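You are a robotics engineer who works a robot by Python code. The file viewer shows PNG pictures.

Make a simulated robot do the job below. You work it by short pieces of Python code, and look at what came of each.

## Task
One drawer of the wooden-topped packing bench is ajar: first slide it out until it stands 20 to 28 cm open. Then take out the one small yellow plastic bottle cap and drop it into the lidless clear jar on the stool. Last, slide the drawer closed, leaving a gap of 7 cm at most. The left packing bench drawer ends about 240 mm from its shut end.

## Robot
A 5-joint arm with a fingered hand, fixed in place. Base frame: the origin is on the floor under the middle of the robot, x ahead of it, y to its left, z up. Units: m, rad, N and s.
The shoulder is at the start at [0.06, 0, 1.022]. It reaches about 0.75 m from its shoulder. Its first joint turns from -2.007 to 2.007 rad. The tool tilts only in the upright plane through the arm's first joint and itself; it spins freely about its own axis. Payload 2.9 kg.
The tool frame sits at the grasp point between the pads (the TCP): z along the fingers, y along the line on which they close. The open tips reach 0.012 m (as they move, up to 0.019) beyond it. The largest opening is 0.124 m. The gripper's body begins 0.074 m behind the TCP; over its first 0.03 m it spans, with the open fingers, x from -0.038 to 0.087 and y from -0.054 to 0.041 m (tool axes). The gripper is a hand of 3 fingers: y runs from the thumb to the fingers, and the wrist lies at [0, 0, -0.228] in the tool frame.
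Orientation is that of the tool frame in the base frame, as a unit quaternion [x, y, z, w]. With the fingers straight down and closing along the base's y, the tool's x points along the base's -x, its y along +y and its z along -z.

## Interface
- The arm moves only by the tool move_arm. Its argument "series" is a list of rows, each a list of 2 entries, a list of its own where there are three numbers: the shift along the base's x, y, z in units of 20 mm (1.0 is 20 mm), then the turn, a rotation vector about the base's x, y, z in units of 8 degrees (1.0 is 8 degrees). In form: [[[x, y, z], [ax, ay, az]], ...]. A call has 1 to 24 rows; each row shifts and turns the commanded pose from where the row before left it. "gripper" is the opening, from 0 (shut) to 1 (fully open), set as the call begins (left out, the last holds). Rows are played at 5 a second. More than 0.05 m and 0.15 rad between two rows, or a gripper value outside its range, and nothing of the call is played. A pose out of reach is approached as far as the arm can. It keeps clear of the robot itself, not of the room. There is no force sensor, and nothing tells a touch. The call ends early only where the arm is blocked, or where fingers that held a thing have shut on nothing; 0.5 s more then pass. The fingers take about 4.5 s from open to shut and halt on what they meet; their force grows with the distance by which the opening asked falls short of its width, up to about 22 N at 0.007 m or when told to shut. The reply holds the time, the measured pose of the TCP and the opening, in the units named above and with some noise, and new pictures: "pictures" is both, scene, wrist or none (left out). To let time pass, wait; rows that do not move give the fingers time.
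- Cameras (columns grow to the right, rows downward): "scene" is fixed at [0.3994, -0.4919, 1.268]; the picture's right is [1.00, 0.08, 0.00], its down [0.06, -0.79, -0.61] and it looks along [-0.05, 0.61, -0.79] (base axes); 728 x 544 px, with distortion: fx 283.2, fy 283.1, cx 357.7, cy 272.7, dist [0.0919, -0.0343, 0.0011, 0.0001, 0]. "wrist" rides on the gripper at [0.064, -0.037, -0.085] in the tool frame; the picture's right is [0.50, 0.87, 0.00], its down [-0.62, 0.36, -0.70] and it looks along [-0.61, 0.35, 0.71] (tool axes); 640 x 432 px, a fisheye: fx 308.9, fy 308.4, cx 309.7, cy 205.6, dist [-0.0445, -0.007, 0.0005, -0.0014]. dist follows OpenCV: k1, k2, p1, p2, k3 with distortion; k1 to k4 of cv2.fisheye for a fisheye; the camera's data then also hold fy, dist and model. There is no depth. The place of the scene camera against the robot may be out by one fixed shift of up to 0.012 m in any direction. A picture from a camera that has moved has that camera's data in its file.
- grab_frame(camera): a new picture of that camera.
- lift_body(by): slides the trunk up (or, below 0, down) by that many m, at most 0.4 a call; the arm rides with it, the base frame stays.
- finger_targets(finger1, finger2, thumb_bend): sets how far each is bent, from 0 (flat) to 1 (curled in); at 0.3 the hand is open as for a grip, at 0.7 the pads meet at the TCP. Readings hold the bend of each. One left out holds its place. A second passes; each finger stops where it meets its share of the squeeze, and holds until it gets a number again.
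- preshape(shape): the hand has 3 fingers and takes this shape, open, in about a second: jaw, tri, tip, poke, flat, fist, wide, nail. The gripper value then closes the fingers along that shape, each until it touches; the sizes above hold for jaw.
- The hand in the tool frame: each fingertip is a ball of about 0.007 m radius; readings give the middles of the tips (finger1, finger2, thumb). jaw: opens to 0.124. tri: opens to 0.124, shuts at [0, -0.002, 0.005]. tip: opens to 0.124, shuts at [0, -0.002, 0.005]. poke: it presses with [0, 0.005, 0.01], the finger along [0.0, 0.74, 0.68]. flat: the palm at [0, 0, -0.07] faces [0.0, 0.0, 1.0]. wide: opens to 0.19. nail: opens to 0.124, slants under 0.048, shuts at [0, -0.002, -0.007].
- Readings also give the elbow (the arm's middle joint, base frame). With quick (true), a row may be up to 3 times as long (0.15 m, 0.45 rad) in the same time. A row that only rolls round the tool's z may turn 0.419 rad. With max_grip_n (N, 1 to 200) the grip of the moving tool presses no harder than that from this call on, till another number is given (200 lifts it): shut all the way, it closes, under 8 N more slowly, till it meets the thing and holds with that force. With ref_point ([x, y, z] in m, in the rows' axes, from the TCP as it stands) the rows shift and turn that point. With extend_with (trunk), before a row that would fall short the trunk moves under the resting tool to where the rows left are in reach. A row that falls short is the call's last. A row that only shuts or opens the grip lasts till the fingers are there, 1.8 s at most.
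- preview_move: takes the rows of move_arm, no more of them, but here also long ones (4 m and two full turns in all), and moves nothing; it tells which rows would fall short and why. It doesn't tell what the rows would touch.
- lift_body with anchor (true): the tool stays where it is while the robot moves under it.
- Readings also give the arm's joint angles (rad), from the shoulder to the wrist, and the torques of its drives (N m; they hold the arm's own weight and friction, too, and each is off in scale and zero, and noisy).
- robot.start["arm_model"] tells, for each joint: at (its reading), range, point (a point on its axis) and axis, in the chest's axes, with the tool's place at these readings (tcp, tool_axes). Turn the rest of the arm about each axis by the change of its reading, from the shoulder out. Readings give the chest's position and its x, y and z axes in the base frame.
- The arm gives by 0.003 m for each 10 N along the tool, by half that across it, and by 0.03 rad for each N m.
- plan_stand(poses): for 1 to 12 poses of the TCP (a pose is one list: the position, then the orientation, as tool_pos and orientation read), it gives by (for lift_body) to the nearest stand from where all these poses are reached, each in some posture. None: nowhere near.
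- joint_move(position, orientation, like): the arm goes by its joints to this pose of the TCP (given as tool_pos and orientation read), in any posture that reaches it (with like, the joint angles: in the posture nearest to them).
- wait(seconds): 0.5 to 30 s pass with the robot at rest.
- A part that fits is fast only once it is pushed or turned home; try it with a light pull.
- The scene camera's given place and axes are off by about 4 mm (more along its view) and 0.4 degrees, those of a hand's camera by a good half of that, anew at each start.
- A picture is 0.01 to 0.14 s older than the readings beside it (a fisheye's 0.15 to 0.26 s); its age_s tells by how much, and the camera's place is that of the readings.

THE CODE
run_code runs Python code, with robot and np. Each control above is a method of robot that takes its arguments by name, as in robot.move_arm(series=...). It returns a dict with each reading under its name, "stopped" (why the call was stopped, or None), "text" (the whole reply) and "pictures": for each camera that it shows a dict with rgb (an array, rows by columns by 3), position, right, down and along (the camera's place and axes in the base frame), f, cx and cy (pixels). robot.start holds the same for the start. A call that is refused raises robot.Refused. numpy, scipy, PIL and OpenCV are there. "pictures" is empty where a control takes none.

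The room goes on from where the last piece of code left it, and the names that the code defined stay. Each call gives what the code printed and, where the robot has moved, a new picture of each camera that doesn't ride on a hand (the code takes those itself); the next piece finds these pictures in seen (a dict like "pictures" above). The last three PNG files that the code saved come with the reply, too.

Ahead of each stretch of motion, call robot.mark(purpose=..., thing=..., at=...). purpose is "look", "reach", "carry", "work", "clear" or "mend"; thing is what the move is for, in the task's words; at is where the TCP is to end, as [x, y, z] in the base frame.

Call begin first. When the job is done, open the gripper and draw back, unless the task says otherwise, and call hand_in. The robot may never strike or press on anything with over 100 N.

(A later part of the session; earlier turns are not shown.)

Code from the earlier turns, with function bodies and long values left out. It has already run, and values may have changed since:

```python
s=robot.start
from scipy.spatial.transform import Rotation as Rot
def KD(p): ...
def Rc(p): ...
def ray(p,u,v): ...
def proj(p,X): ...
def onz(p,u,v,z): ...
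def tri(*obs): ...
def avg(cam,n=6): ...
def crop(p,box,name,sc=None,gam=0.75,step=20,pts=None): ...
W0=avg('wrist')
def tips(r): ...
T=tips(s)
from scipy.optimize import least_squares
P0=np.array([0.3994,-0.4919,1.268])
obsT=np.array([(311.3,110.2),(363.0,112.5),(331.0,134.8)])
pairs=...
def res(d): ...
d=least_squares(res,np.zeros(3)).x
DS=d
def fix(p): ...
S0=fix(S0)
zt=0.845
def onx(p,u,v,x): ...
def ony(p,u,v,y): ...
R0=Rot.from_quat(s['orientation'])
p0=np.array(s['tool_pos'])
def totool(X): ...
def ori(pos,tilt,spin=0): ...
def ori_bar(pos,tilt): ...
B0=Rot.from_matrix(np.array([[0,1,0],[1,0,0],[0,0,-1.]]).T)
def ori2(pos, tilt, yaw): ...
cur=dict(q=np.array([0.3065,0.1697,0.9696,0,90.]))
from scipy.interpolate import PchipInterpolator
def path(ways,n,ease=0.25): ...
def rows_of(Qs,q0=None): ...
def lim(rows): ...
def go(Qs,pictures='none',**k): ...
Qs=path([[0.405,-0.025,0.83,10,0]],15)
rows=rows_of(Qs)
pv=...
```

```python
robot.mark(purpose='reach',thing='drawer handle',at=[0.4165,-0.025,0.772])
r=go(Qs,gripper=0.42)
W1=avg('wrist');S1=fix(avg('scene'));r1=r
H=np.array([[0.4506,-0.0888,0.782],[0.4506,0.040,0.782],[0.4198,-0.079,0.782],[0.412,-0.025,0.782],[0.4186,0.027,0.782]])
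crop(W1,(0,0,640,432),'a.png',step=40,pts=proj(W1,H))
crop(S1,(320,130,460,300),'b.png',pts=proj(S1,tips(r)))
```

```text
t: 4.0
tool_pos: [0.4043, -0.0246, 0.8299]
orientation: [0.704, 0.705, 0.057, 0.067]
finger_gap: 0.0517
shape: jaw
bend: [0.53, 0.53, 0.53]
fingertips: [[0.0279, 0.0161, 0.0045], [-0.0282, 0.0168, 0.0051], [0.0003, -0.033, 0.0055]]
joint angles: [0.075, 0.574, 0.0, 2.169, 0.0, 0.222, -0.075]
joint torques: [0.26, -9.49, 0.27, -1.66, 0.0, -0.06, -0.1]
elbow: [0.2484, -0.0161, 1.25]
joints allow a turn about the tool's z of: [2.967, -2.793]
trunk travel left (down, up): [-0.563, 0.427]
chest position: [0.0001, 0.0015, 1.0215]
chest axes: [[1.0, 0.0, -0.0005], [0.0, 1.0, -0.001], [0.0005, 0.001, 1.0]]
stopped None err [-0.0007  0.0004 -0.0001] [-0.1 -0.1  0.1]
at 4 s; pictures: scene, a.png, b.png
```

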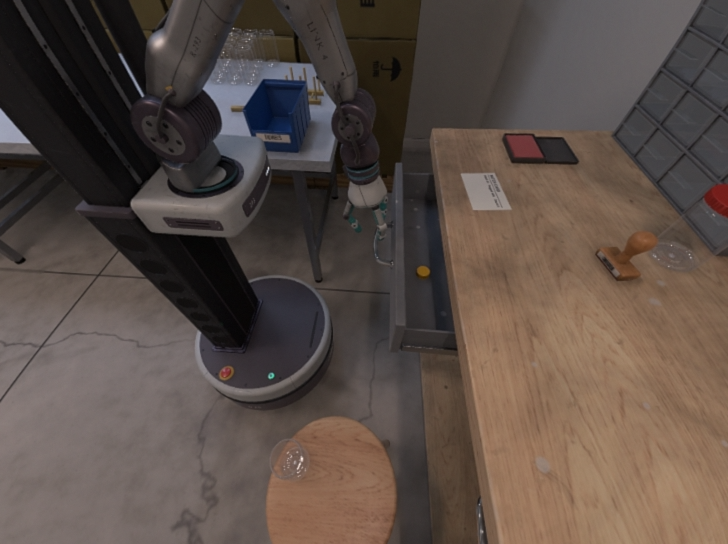

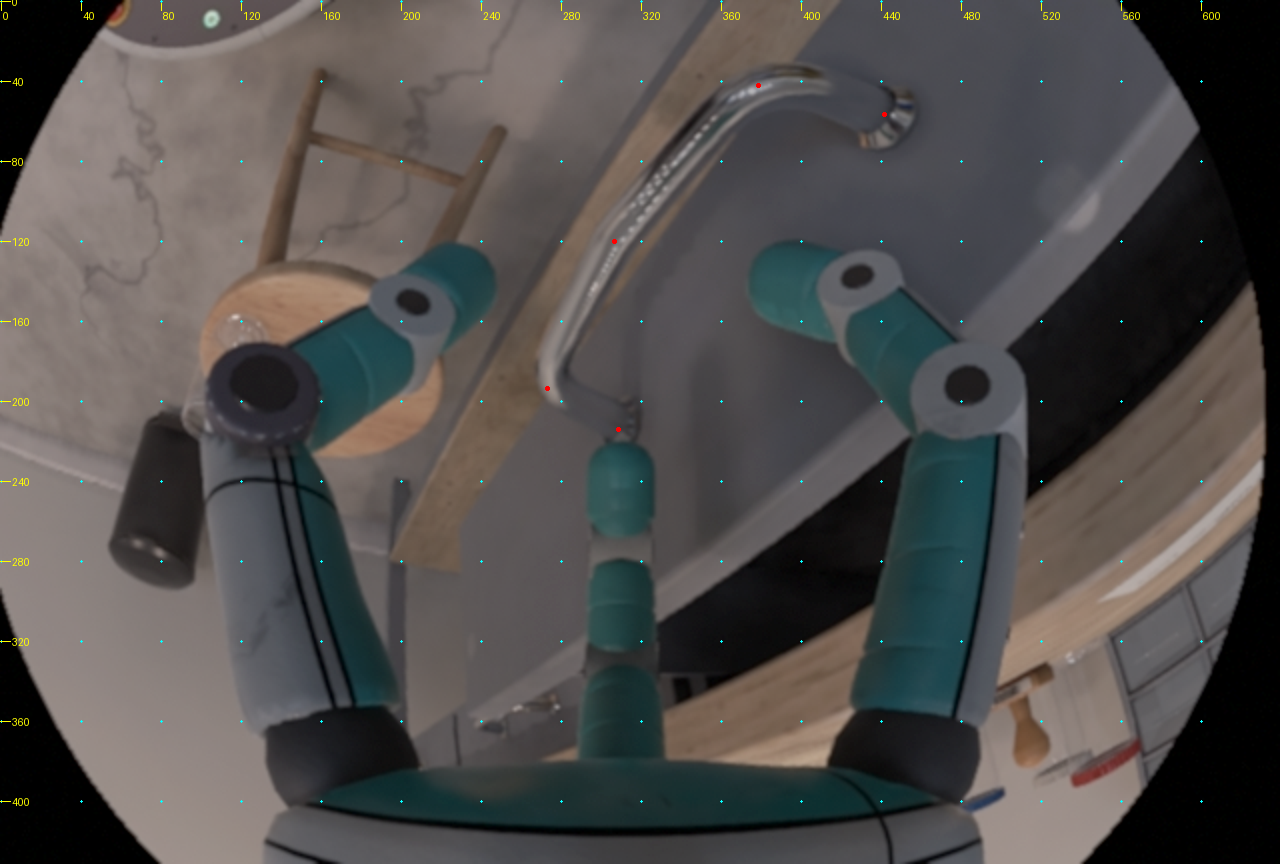

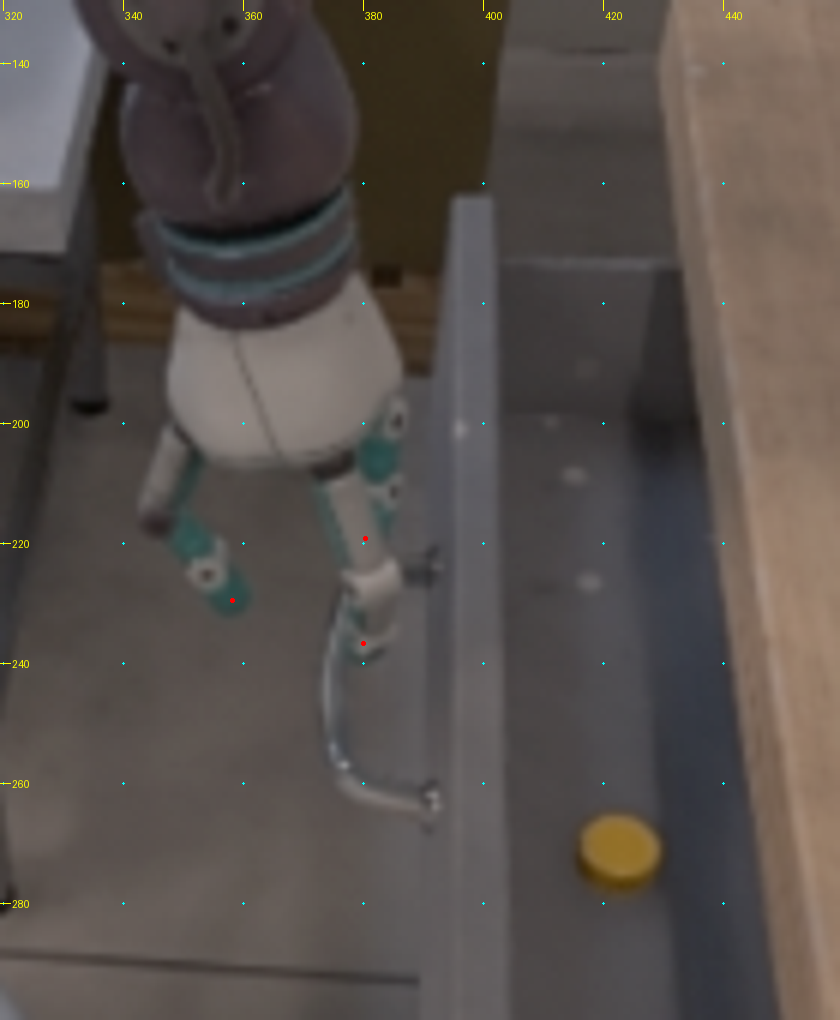

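```python
print(tri((S0,391.5,264),(W0,61,87.5),(W1,309,210)),tri((S0,391.5,224),(W1,442,58)))
for uv in [(306,120),(325,88),(290,150)]: print(onz(W1,*uv,0.781))
crop(W1,(80,120,230,240),'a.png',step=10);crop(W1,(190,310,380,390),'b.png',step=10,gam=0.6)
```

```text
(array([ 0.4505, -0.088 ,  0.781 ]), [0.0005, 0.0015, 0.0016]) (array([0.4503, 0.0393, 0.7829]), [0.0002, 0.0002])
[ 0.41201777 -0.02550643  0.781     ]
[ 0.41080539 -0.00568306  0.781     ]
[ 0.41390178 -0.0458561   0.781     ]
at 4 s; pictures: a.png, b.png
```

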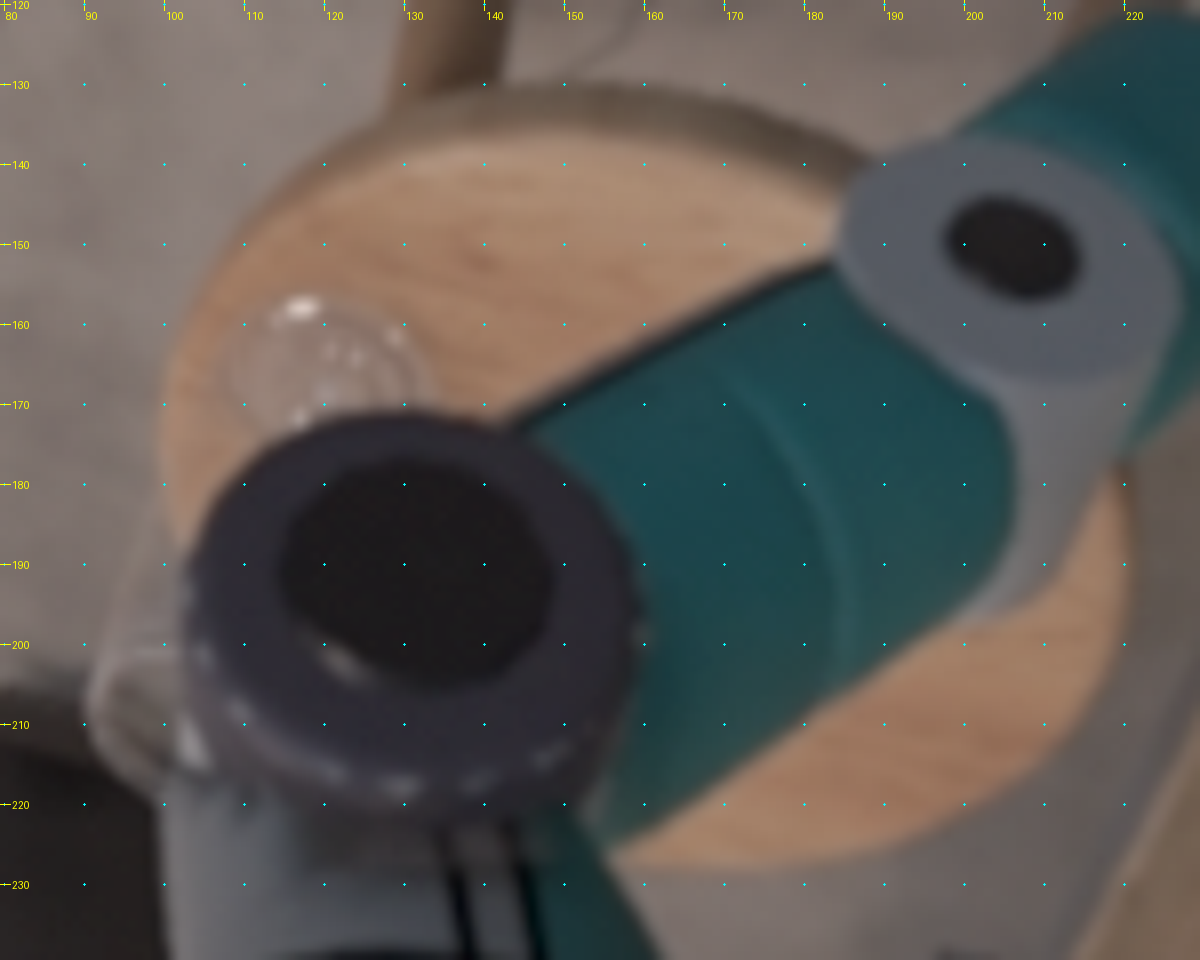

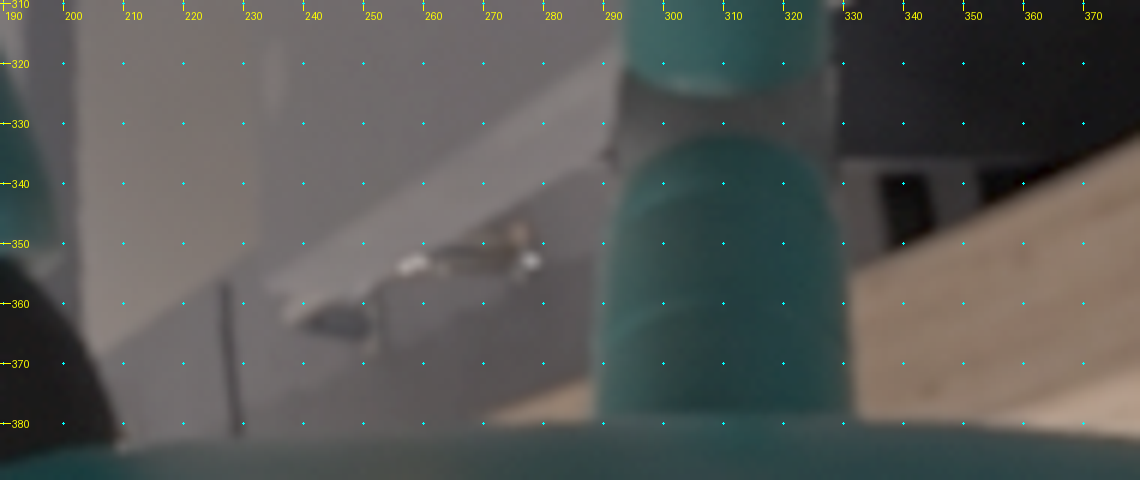

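```python
print('knot',tri((S0,314.7,437),(W1,138.5,151.5)),'jar foot',tri((S0,294.5,463),(W1,120.5,167)))
print('shut handle feet',onz(W1,276,351.5,0.7815),onz(W1,251,363,0.7815),ony(W1,276,351.5,-0.465))
for z in (0.55,0.57,0.59,0.61,0.63): 
    c=onz(S0,285.5,458,z);print(z,c,proj(W1,c))
Qs=path([[0.4135,-0.025,0.795,10,0],[0.4155,-0.025,0.774,10,0]],6)
r=go(Qs)
W2=avg('wrist',3)
crop(W2,(0,0,640,432),'a.png',step=40,pts=proj(W2,H))
```

```text
knot (array([ 0.2917, -0.3789,  0.4544]), [0.0015, 0.0015]) jar foot (array([ 0.256 , -0.4323,  0.4559]), [0.0001, 0.0001])
shut handle feet [ 0.59432771 -0.4509169   0.7815    ] [ 0.58808481 -0.56232978  0.7815    ] [ 0.60120659 -0.465       0.77791205]
0.55 [ 0.2533716  -0.43208615  0.55      ] [[106.65129822 201.34941468]]
0.57 [ 0.25769138 -0.43371948  0.57      ] [[105.92132545 210.77233495]]
0.59 [ 0.26201117 -0.43535282  0.59      ] [[105.3082916  220.55324979]]
0.61 [ 0.26633095 -0.43698616  0.61      ] [[104.82851347 230.69049259]]
0.63 [ 0.27065074 -0.43861949  0.63      ] [[104.4991767  241.17894452]]
t: 5.6
tool_pos: [0.415, -0.0252, 0.7727]
orientation: [0.704, 0.705, 0.057, 0.066]
finger_gap: 0.0517
shape: jaw
bend: [0.53, 0.53, 0.53]
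fingertips: [[0.0279, 0.0161, 0.0045], [-0.0282, 0.0168, 0.0051], [0.0003, -0.033, 0.0055]]
joint angles: [0.073, 0.771, 0.0, 2.124, 0.0, 0.068, -0.075]
joint torques: [0.5, -9.81, 0.21, -1.67, 0.01, -0.09, -0.11]
elbow: [0.2876, -0.0193, 1.2084]
joints allow a turn about the tool's z of: [2.967, -2.793]
trunk travel left (down, up): [-0.563, 0.427]
chest position: [0.0002, 0.0015, 1.0215]
chest axes: [[1.0, 0.0, -0.0007], [0.0, 1.0, -0.001], [0.0007, 0.001, 1.0]]
stopped None err [-0.0005 -0.0002 -0.0013] [-0.  -0.   0.1]
at 6 s; pictures: scene, a.png
```

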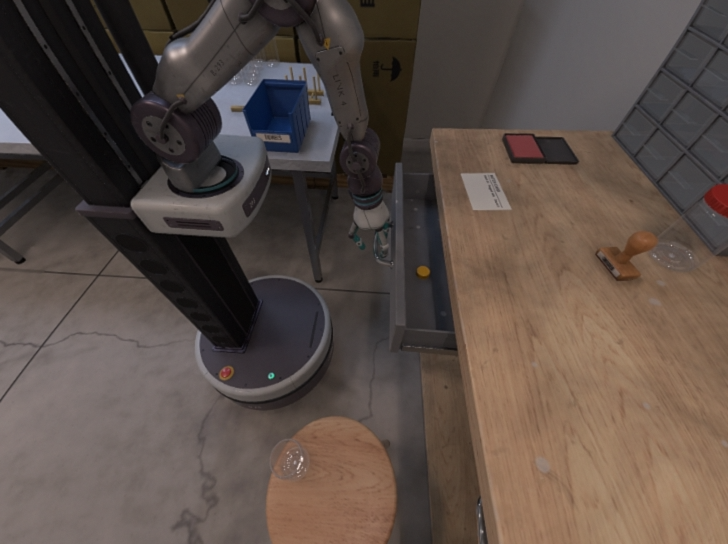

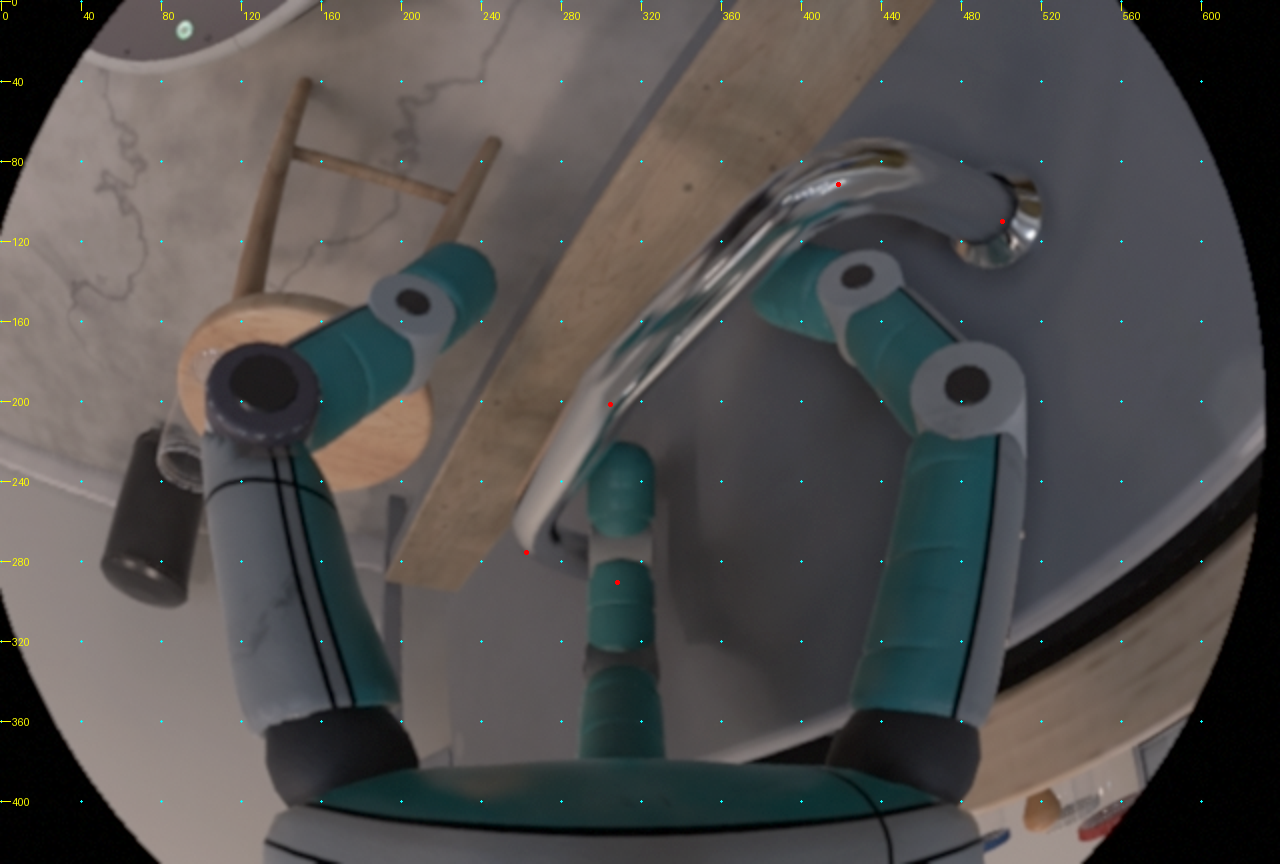

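```python
r=go([cur['q']],gripper=0.0,max_grip_n=18)
W3=avg('wrist',2)
crop(W3,(0,0,640,432),'a.png',step=40,pts=proj(W3,H))
robot.mark(purpose='work',thing='drawer',at=[0.3375,-0.025,0.774])
r=go(path([[0.3375,-0.025,0.774,10,0]],10))
W4=avg('wrist',3);S4=fix(avg('scene'))
crop(W4,(0,0,640,432),'b.png',step=40,pts=proj(W4,H-[0.078,0,0]))
crop(S4,(300,140,480,370),'c.png',pts=proj(S4,H-[0.078,0,0]))
```

```text
t: 8.2
tool_pos: [0.417, -0.0257, 0.7706]
orientation: [0.704, 0.705, 0.057, 0.066]
finger_gap: 0.0009
shape: jaw
bend: [0.71, 0.71, 0.7]
fingertips: [[0.0035, 0.0035, 0.004], [-0.0042, 0.0019, 0.0035], [-0.0008, -0.0063, 0.0038]]
joint angles: [0.073, 0.777, 0.0, 2.122, 0.0, 0.065, -0.075]
joint torques: [0.31, -11.28, 0.23, -0.27, 0.0, 0.25, -0.06]
elbow: [0.288, -0.0163, 1.2106]
joints allow a turn about the tool's z of: [2.967, -2.793]
trunk travel left (down, up): [-0.563, 0.427]
chest position: [0.0025, 0.0018, 1.0222]
chest axes: [[1.0, 0.0, -0.0018], [0.0, 1.0, -0.001], [0.0018, 0.001, 1.0]]
stopped None err [ 0.0015 -0.0007 -0.0034] [-0.  -0.   0.1]
t: 10.5
tool_pos: [0.3382, -0.0262, 0.7712]
orientation: [0.704, 0.704, 0.056, 0.068]
finger_gap: 0.0009
shape: jaw
bend: [0.71, 0.71, 0.7]
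fingertips: [[0.0044, 0.0013, 0.0023], [-0.0042, 0.0019, 0.0035], [-0.0008, -0.0063, 0.0038]]
joint angles: [0.093, 0.707, 0.0, 2.482, 0.0, -0.227, -0.093]
joint torques: [0.17, -10.07, 0.29, 0.8, -0.02, 0.13, -0.07]
elbow: [0.2729, -0.0191, 1.2251]
joints allow a turn about the tool's z of: [2.967, -2.793]
trunk travel left (down, up): [-0.563, 0.427]
chest position: [0.0021, 0.0016, 1.0222]
chest axes: [[1.0, -0.0001, -0.0014], [0.0001, 1.0, -0.0008], [0.0014, 0.0008, 1.0]]
stopped None err [ 0.0007 -0.0012 -0.0028] [-0.1 -0.1 -0. ]
at 11 s; pictures: scene, a.png, b.png, c.png
```

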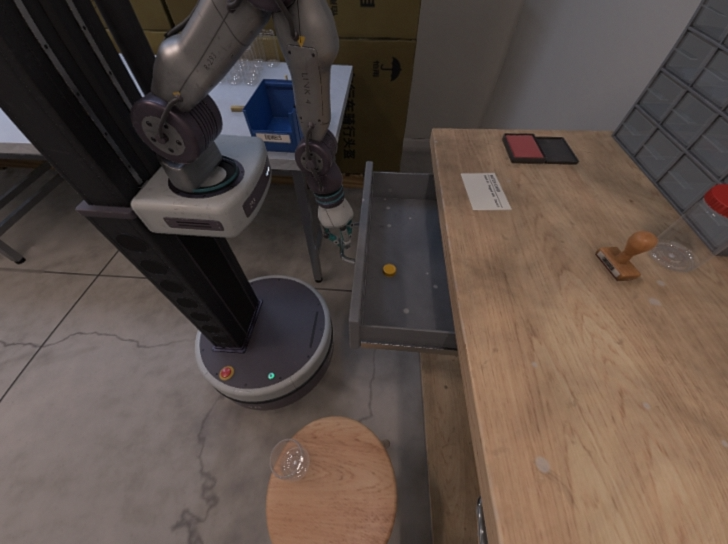

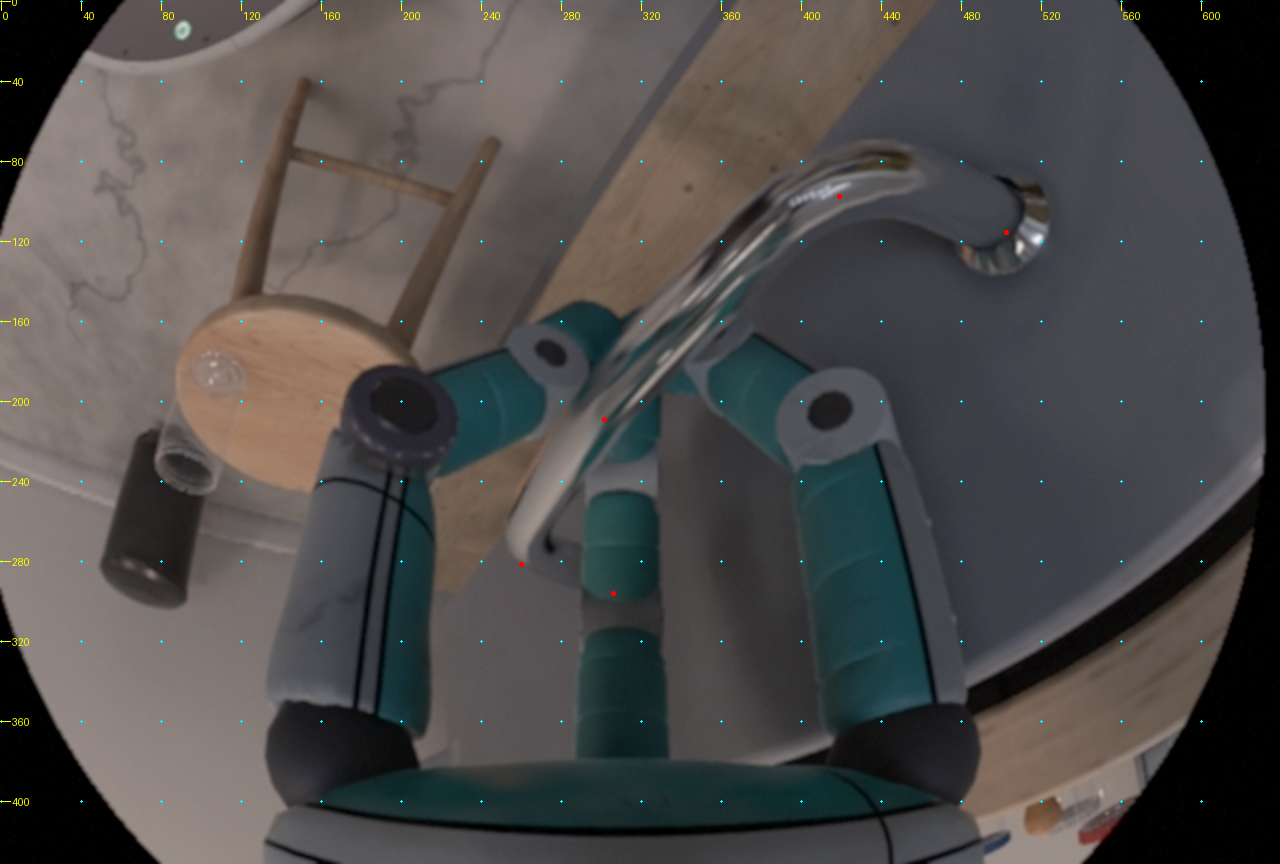

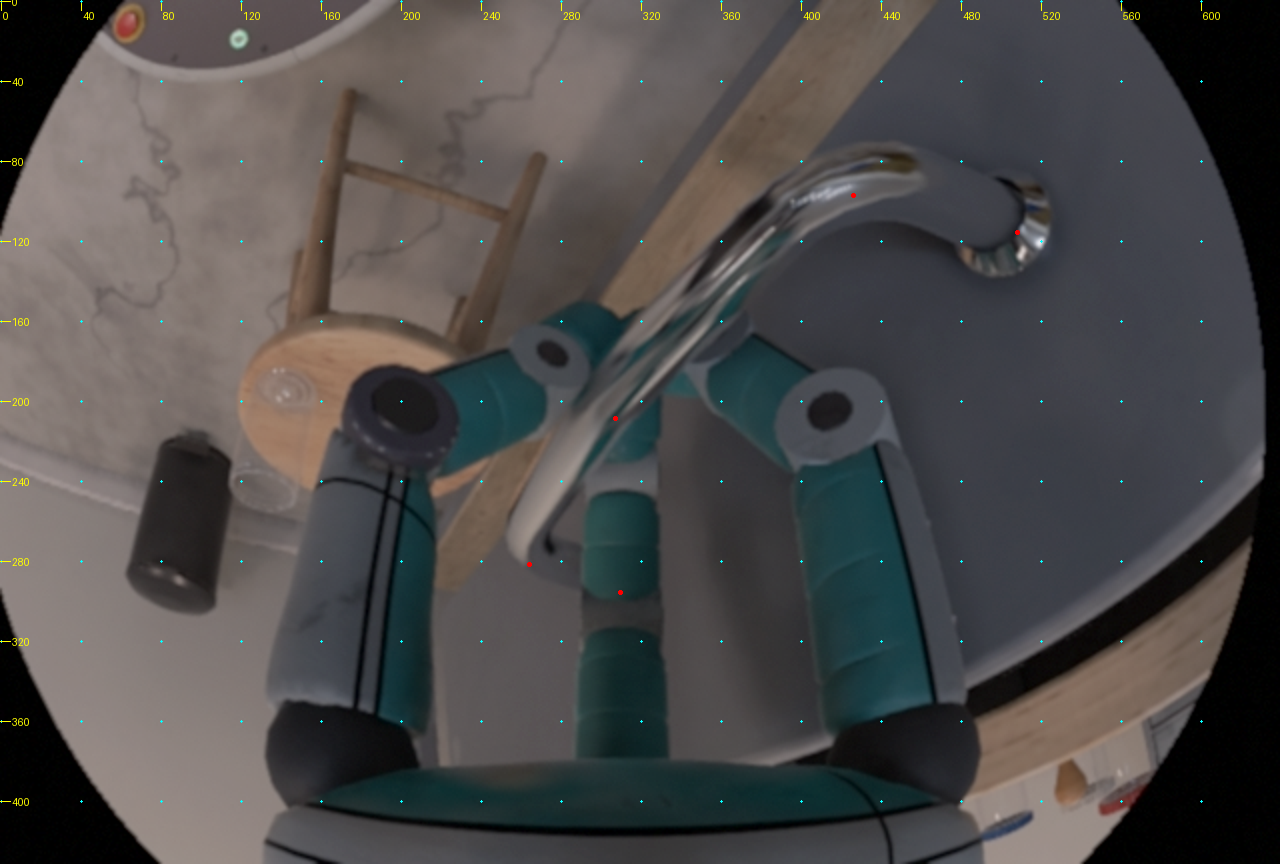

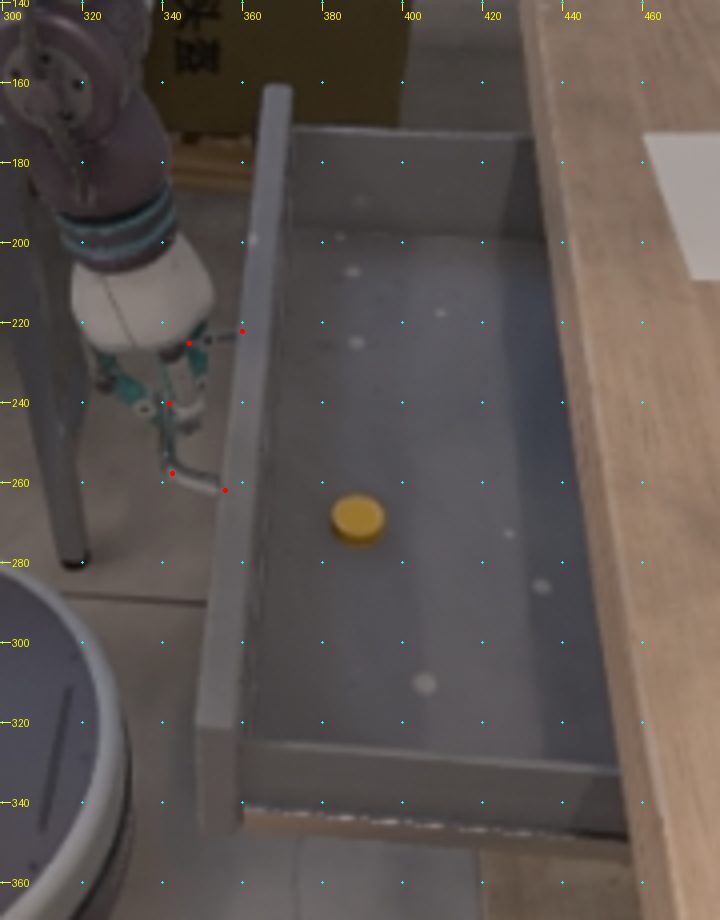

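```python
print('front',onz(S0,395.5,324.3,0.84),onz(S4,348.7,320.8,0.84),onz(S0,405,324.5,0.84),onz(S4,358.3,321.3,0.84))
def capmask(p,box):
    x0,y0,x1,y1=box; im=p['rgb'][y0:y1,x0:x1].astype(float); w=np.clip(im[...,0]-im[...,2]-25,0,None)
    yy,xx=np.mgrid[y0:y1,x0:x1]; return (w*xx).sum()/w.sum(),(w*yy).sum()/w.sum()
c0=capmask(S0,(410,258,436,284));c4=capmask(S4,(375,255,403,283));print(c0,c4)
for z in (0.73,0.735,0.74,0.745,0.75): print(z,onz(S4,*c4,z),onz(S0,*c0,z)-onz(S4,*c4,z))
for z in (0.72,0.73,0.74): print('floor edge',z,onz(S4,400,198.3,z),onz(S0,443,313.3,z)-onz(S4,405.7,310.3,z))
for z in (0.81,0.82,0.83): print('side tops',z,onz(S4,400,172.5,z),onz(S4,400,328,z))
def circ(c,r,n=16): a=np.linspace(0,2*np.pi,n,endpoint=False);return np.array(c)+r*np.c_[np.cos(a),np.sin(a),0*a]
J=tri((S0,285.5,458),(W3,94,234),(W4,131,243));print(J)
J=J[0]
crop(W3,(60,165,150,260),'a.png',step=10,pts=proj(W3,np.r_[circ(J,0.03),circ([J[0],J[1],0.455],0.03)]))
crop(S0,(255,425,325,495),'b.png',step=10,pts=proj(S0,np.r_[circ(J,0.03),circ([J[0],J[1],0.455],0.03)]))
crop(S4,(370,250,410,290),'c.png',step=5)
```

```text
front [ 0.4523829  -0.26569354  0.84      ] [ 0.37492544 -0.26534001  0.84      ] [ 0.46790183 -0.26478039  0.84      ] [ 0.39091518 -0.26504991  0.84      ]
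(np.float64(422.84475895621404), np.float64(271.44007076514816)) (np.float64(389.1652811046921), np.float64(269.29491334366634))
0.73 [ 0.45006397 -0.06183571  0.73      ] [ 0.07959642 -0.00043992  0.        ]
0.735 [ 0.44966107 -0.0658611   0.735     ] [ 0.07884852 -0.00043578  0.        ]
0.74 [ 0.44925816 -0.0698865   0.74      ] [ 0.07810062 -0.00043165  0.        ]
0.745 [ 0.44885526 -0.07391189  0.745     ] [ 0.07735272 -0.00042751  0.        ]
0.75 [ 0.44845235 -0.07793728  0.75      ] [ 0.07660482 -0.00042338  0.        ]
floor edge 0.72 [0.4805489  0.22336394 0.72      ] [ 0.07965427 -0.00080756  0.        ]
floor edge 0.73 [0.47919564 0.21020095 0.73      ] [ 0.07818499 -0.00079267  0.        ]
floor edge 0.74 [0.47784239 0.19703796 0.74      ] [ 0.07671572 -0.00077777  0.        ]
side tops 0.81 [0.46945737 0.21651588 0.81      ] [ 0.46334214 -0.25624918  0.81      ]
side tops 0.82 [0.46808005 0.20088417 0.82      ] [ 0.46210008 -0.26142454  0.82      ]
side tops 0.83 [0.46670273 0.18525245 0.83      ] [ 0.46085801 -0.2665999   0.83      ]
(array([ 0.2568, -0.4338,  0.5646]), [0.0006, 0.0035, 0.0032])
at 11 s; pictures: a.png, b.png, c.png
```

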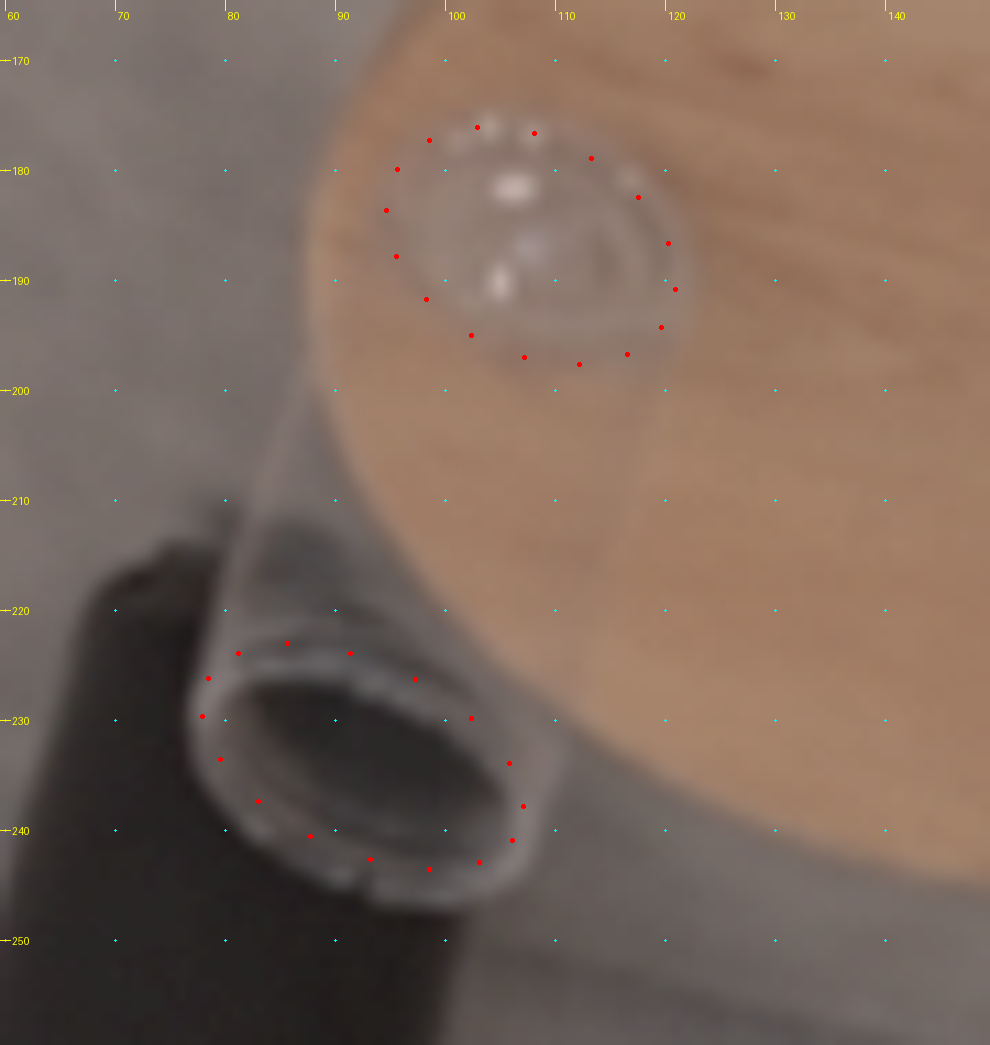

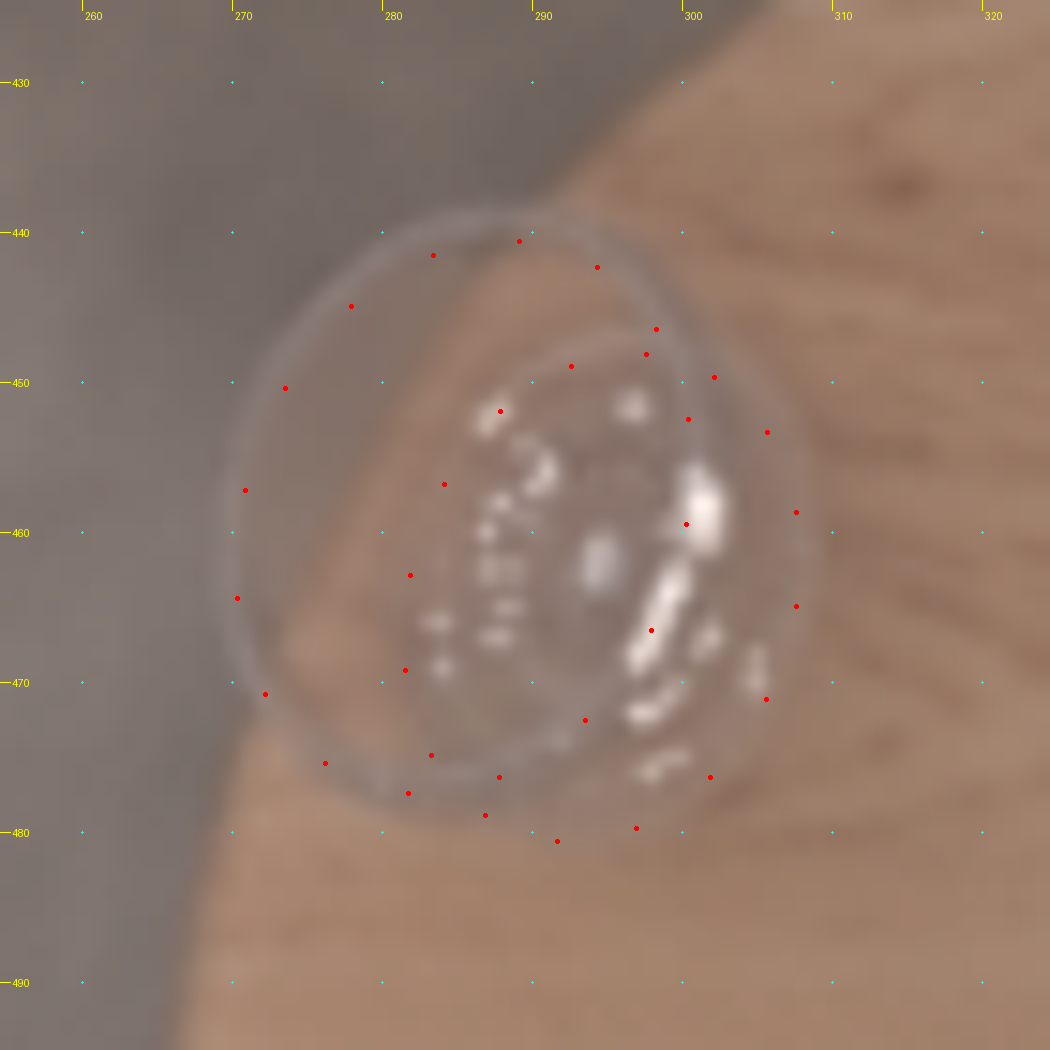

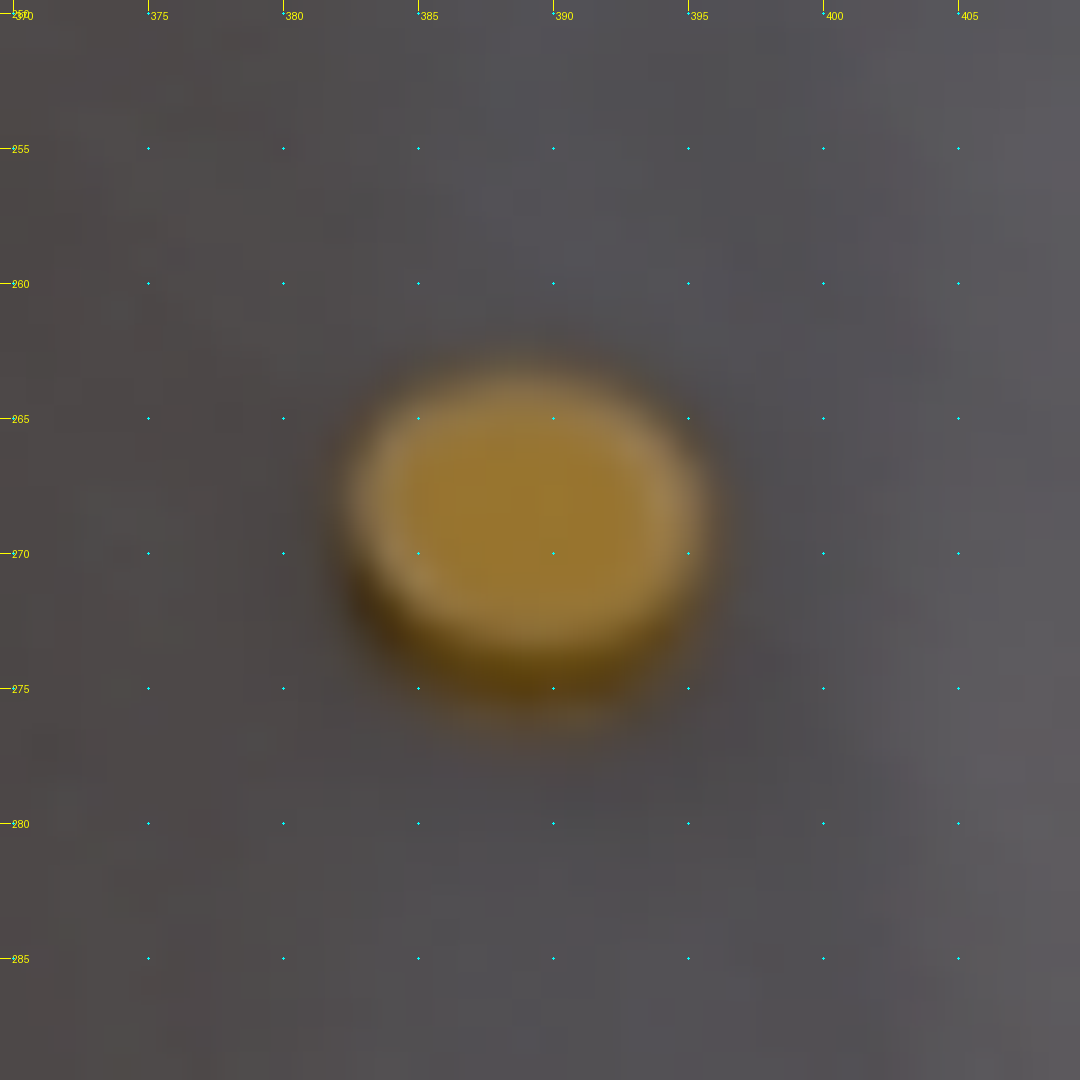

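```python
Qs=path([[0.334,-0.025,0.825,8,0],[0.36,-0.038,0.875,4,-18],[0.415,-0.06,0.878,0,-46],[0.447,-0.072,0.845,0,-60],[0.449,-0.074,0.795,0,-60]],18,ease=0.2)
print(lim(rows_of(Qs)));print(Qs.round(3))
pv=robot.preview_move(series=rows_of(Qs));print(pv['text'])
assert 'every row' in pv['text'] and lim(rows_of(Qs))[1]<0.15
robot.mark(purpose='clear',thing='drawer handle',at=[0.3375,-0.025,0.774])
r=go([cur['q']],gripper=0.42)
assert r['finger_gap']>0.035
robot.mark(purpose='reach',thing='yellow bottle cap',at=[0.449,-0.074,0.75])
r=go(Qs)
W5=avg('wrist',4);S5=fix(avg('scene'))
crop(W5,(0,0,640,432),'a.png',step=40,pts=proj(W5,circ([0.449,-0.074,0.748],0.015)))
crop(S5,(330,160,470,330),'b.png',pts=proj(S5,tips(r)))
```

```text
(np.float64(0.0220971993637353), np.float64(0.11734560885530729))
[[ 3.3600e-01 -2.5000e-02  7.8200e-01  9.7150e+00  0.0000e+00]
 [ 3.3500e-01 -2.5000e-02  8.0000e-01  9.1010e+00  0.0000e+00]
 [ 3.3400e-01 -2.5000e-02  8.2200e-01  8.1720e+00  0.0000e+00]
 [ 3.3600e-01 -2.6000e-02  8.4200e-01  6.9950e+00 -1.8040e+00]
 [ 3.4400e-01 -3.0000e-02  8.5900e-01  5.8060e+00 -7.1760e+00]
 [ 3.5300e-01 -3.5000e-02  8.7200e-01  4.6950e+00 -1.3810e+01]
 [ 3.6200e-01 -3.9000e-02  8.7500e-01  3.7360e+00 -1.9461e+01]
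 [ 3.7100e-01 -4.3000e-02  8.7600e-01  2.7630e+00 -2.4557e+01]
 [ 3.8100e-01 -4.7000e-02  8.7700e-01  1.7900e+00 -2.9669e+01]
 [ 3.9100e-01 -5.1000e-02  8.7800e-01  9.3100e-01 -3.4793e+01]
 [ 4.0200e-01 -5.5000e-02  8.7800e-01  2.9900e-01 -3.9929e+01]
 [ 4.1300e-01 -5.9000e-02  8.7800e-01  8.0000e-03 -4.5073e+01]
 [ 4.2600e-01 -6.4000e-02  8.7400e-01  0.0000e+00 -5.1129e+01]
 [ 4.4000e-01 -6.9000e-02  8.6000e-01  0.0000e+00 -5.7485e+01]
 [ 4.4700e-01 -7.2000e-02  8.4300e-01  0.0000e+00 -6.0000e+01]
 [ 4.4900e-01 -7.3000e-02  8.2200e-01  0.0000e+00 -6.0000e+01]
 [ 4.4900e-01 -7.4000e-02  8.0400e-01  0.0000e+00 -6.0000e+01]
 [ 4.4900e-01 -7.4000e-02  7.9500e-01  0.0000e+00 -6.0000e+01]]
every row is in reach
fingertips at the last pose, as now bent (base frame): [[0.454, -0.074, 0.791], [0.447, -0.078, 0.79], [0.446, -0.069, 0.79]]
t: 11.5
tool_pos: [0.3373, -0.0258, 0.7723]
orientation: [0.704, 0.704, 0.055, 0.068]
finger_gap: 0.0528
shape: jaw
bend: [0.53, 0.53, 0.53]
fingertips: [[0.0286, 0.0171, 0.0048], [-0.0288, 0.0174, 0.0045], [-0.0003, -0.0336, 0.0051]]
joint angles: [0.094, 0.702, 0.0, 2.484, 0.0, -0.22, -0.096]
joint torques: [0.16, -8.46, 0.3, -0.49, 0.02, -0.06, -0.06]
elbow: [0.2731, -0.021, 1.2226]
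joints allow a turn about the tool's z of: [2.967, -2.793]
trunk travel left (down, up): [-0.563, 0.427]
chest position: [0.0017, 0.0002, 1.0233]
chest axes: [[1.0, 0.0, -0.0006], [0.0, 1.0, -0.0009], [0.0006, 0.0009, 1.0]]
stopped None err [-0.0002 -0.0008 -0.0017] [-0.2 -0.  -0. ]
t: 15.5
tool_pos: [0.4491, -0.0745, 0.7936]
orientation: [0.966, 0.258, 0.0, 0.0]
finger_gap: 0.0522
shape: jaw
bend: [0.53, 0.53, 0.53]
fingertips: [[0.0286, 0.0171, 0.0048], [-0.0288, 0.0174, 0.0045], [-0.0003, -0.0336, 0.0051]]
joint angles: [0.19, 0.848, 0.0, 1.702, 0.0, 0.593, 0.859]
joint torques: [0.24, -12.11, 0.31, -1.96, 0.0, -0.07, -0.09]
elbow: [0.2962, -0.0483, 1.189]
joints allow a turn about the tool's z of: [2.094, -3.84]
trunk travel left (down, up): [-0.563, 0.427]
chest position: [0.0022, -0.0, 1.0233]
chest axes: [[1.0, 0.0, -0.001], [0.0, 1.0, -0.0008], [0.001, 0.0008, 1.0]]
stopped None err [ 0.0001 -0.0005 -0.0014] [ 0.   0.  -0.1]
at 16 s; pictures: scene, a.png, b.png
```

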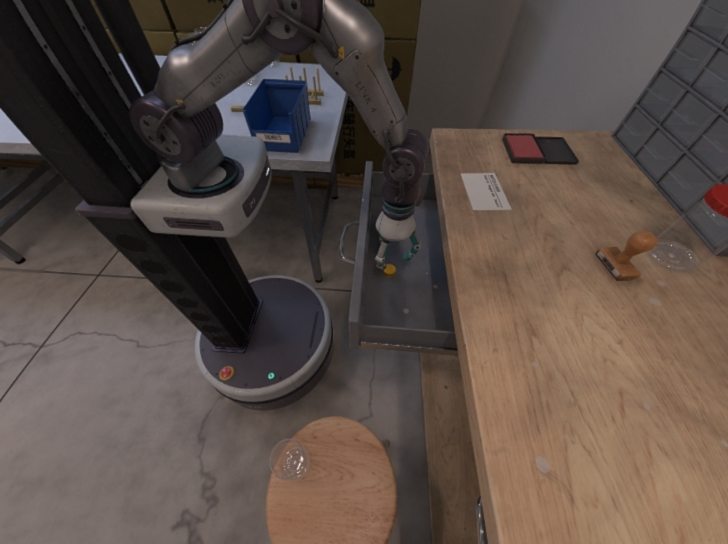

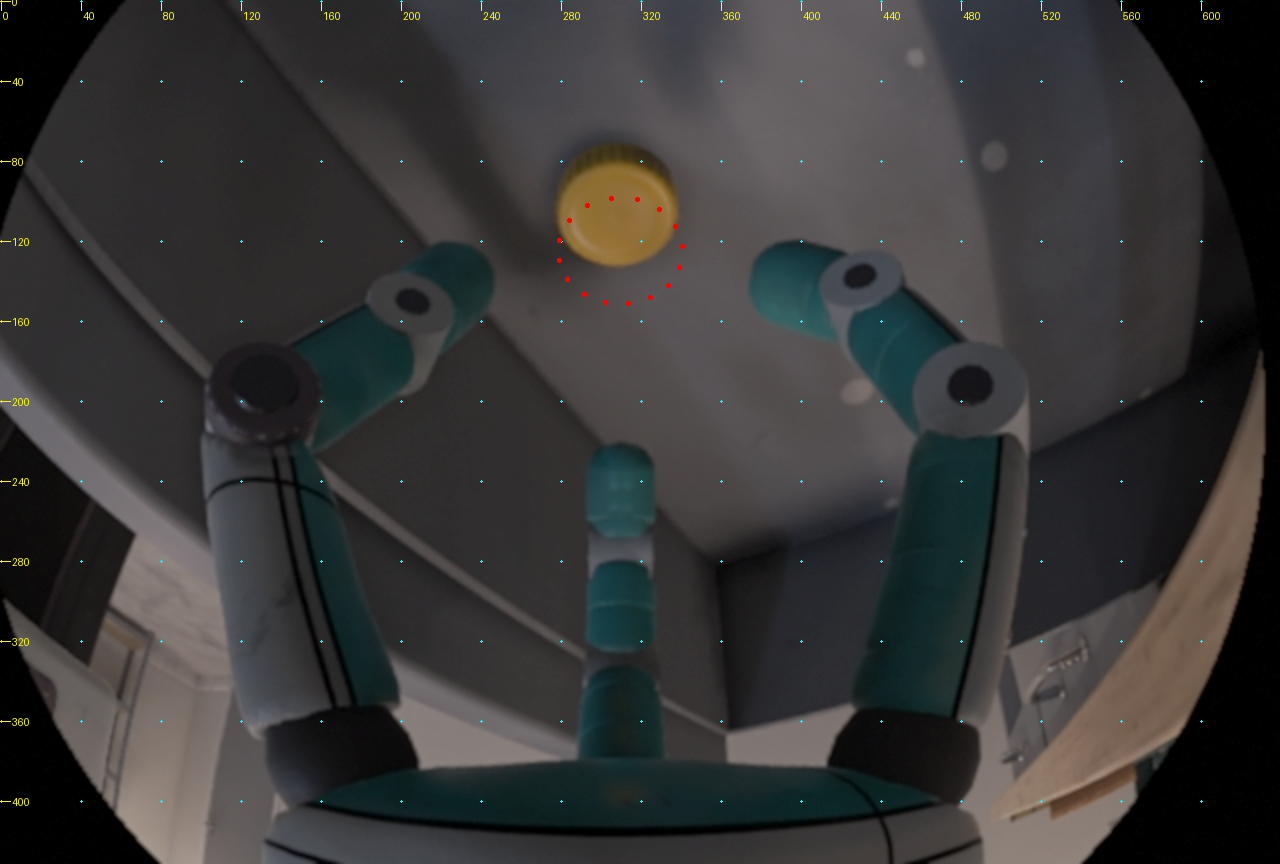

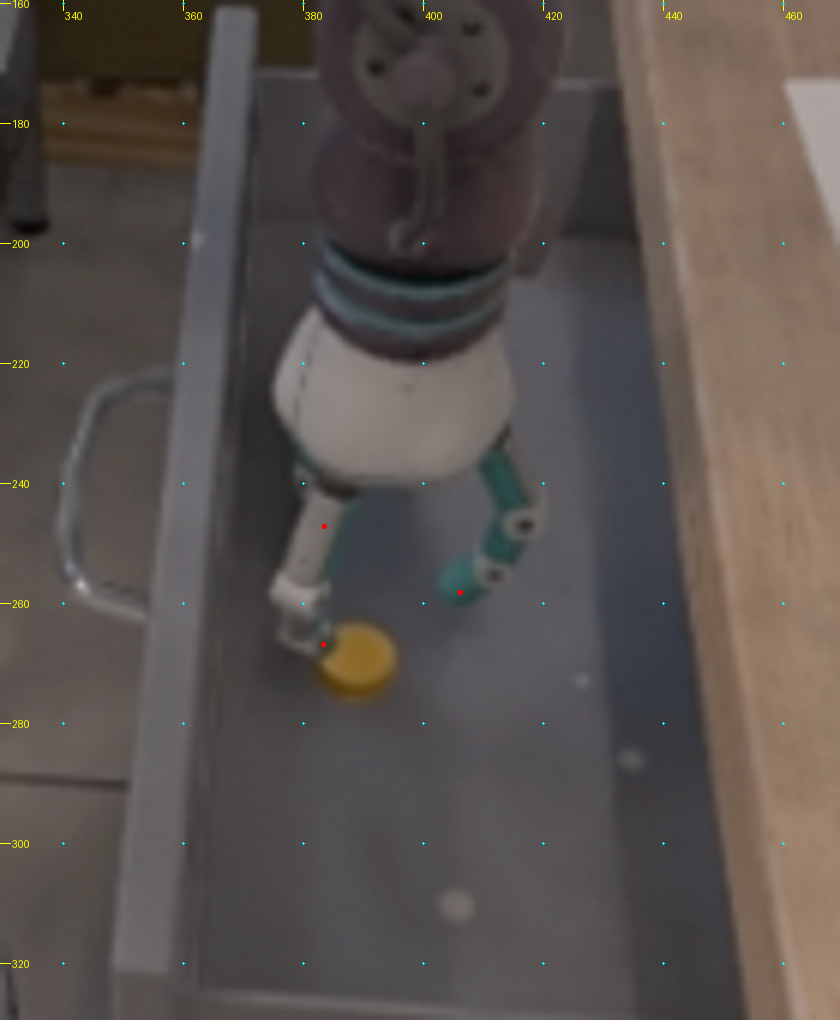

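```python
print('cap top',tri((S5,389,268.4),(W5,308,106.5)))
print('floor',tri((S5,405.6,310.4),(W5,427,195)),tri((S5,434.7,286),(W5,496,77.5)),tri((S5,426.5,272.8),(W5,457,28.5)))
for z in (0.736,0.74,0.744): print(z,onz(W5,308,106.5,z),np.linalg.norm(onz(W5,277.5,106.5,z)-onz(W5,338.5,106.5,z)))
C=tri((S5,389,268.4),(W5,308,106.5))[0]
crop(W5,(260,55,360,150),'a.png',step=10,pts=proj(W5,np.r_[circ(C,0.015),circ(C-[0,0,0.011],0.015)]))
print('shut handle feet',onz(W5,541,325,0.7815),onz(W5,531,345,0.7815))
crop(W5,(490,290,590,400),'b.png',step=10)
```

```text
cap top (array([ 0.4502, -0.0675,  0.7397]), [0.0014, 0.0014])
floor (array([ 0.4873, -0.1704,  0.7268]), [0.0008, 0.0008]) (array([ 0.5549, -0.1013,  0.7284]), [0.0008, 0.0008]) (array([ 0.5391, -0.0648,  0.7292]), [0.0009, 0.0009])
0.736 [ 0.45067763 -0.06935269  0.736     ] 0.03087211856701958
0.74 [ 0.45168885 -0.06766878  0.74      ] 0.030000640272961156
0.744 [ 0.45270007 -0.06598486  0.744     ] 0.029129161978902727
shut handle feet [ 0.59720045 -0.44834992  0.7815    ] [ 0.60004639 -0.57685579  0.7815    ]
at 16 s; pictures: a.png, b.png
```

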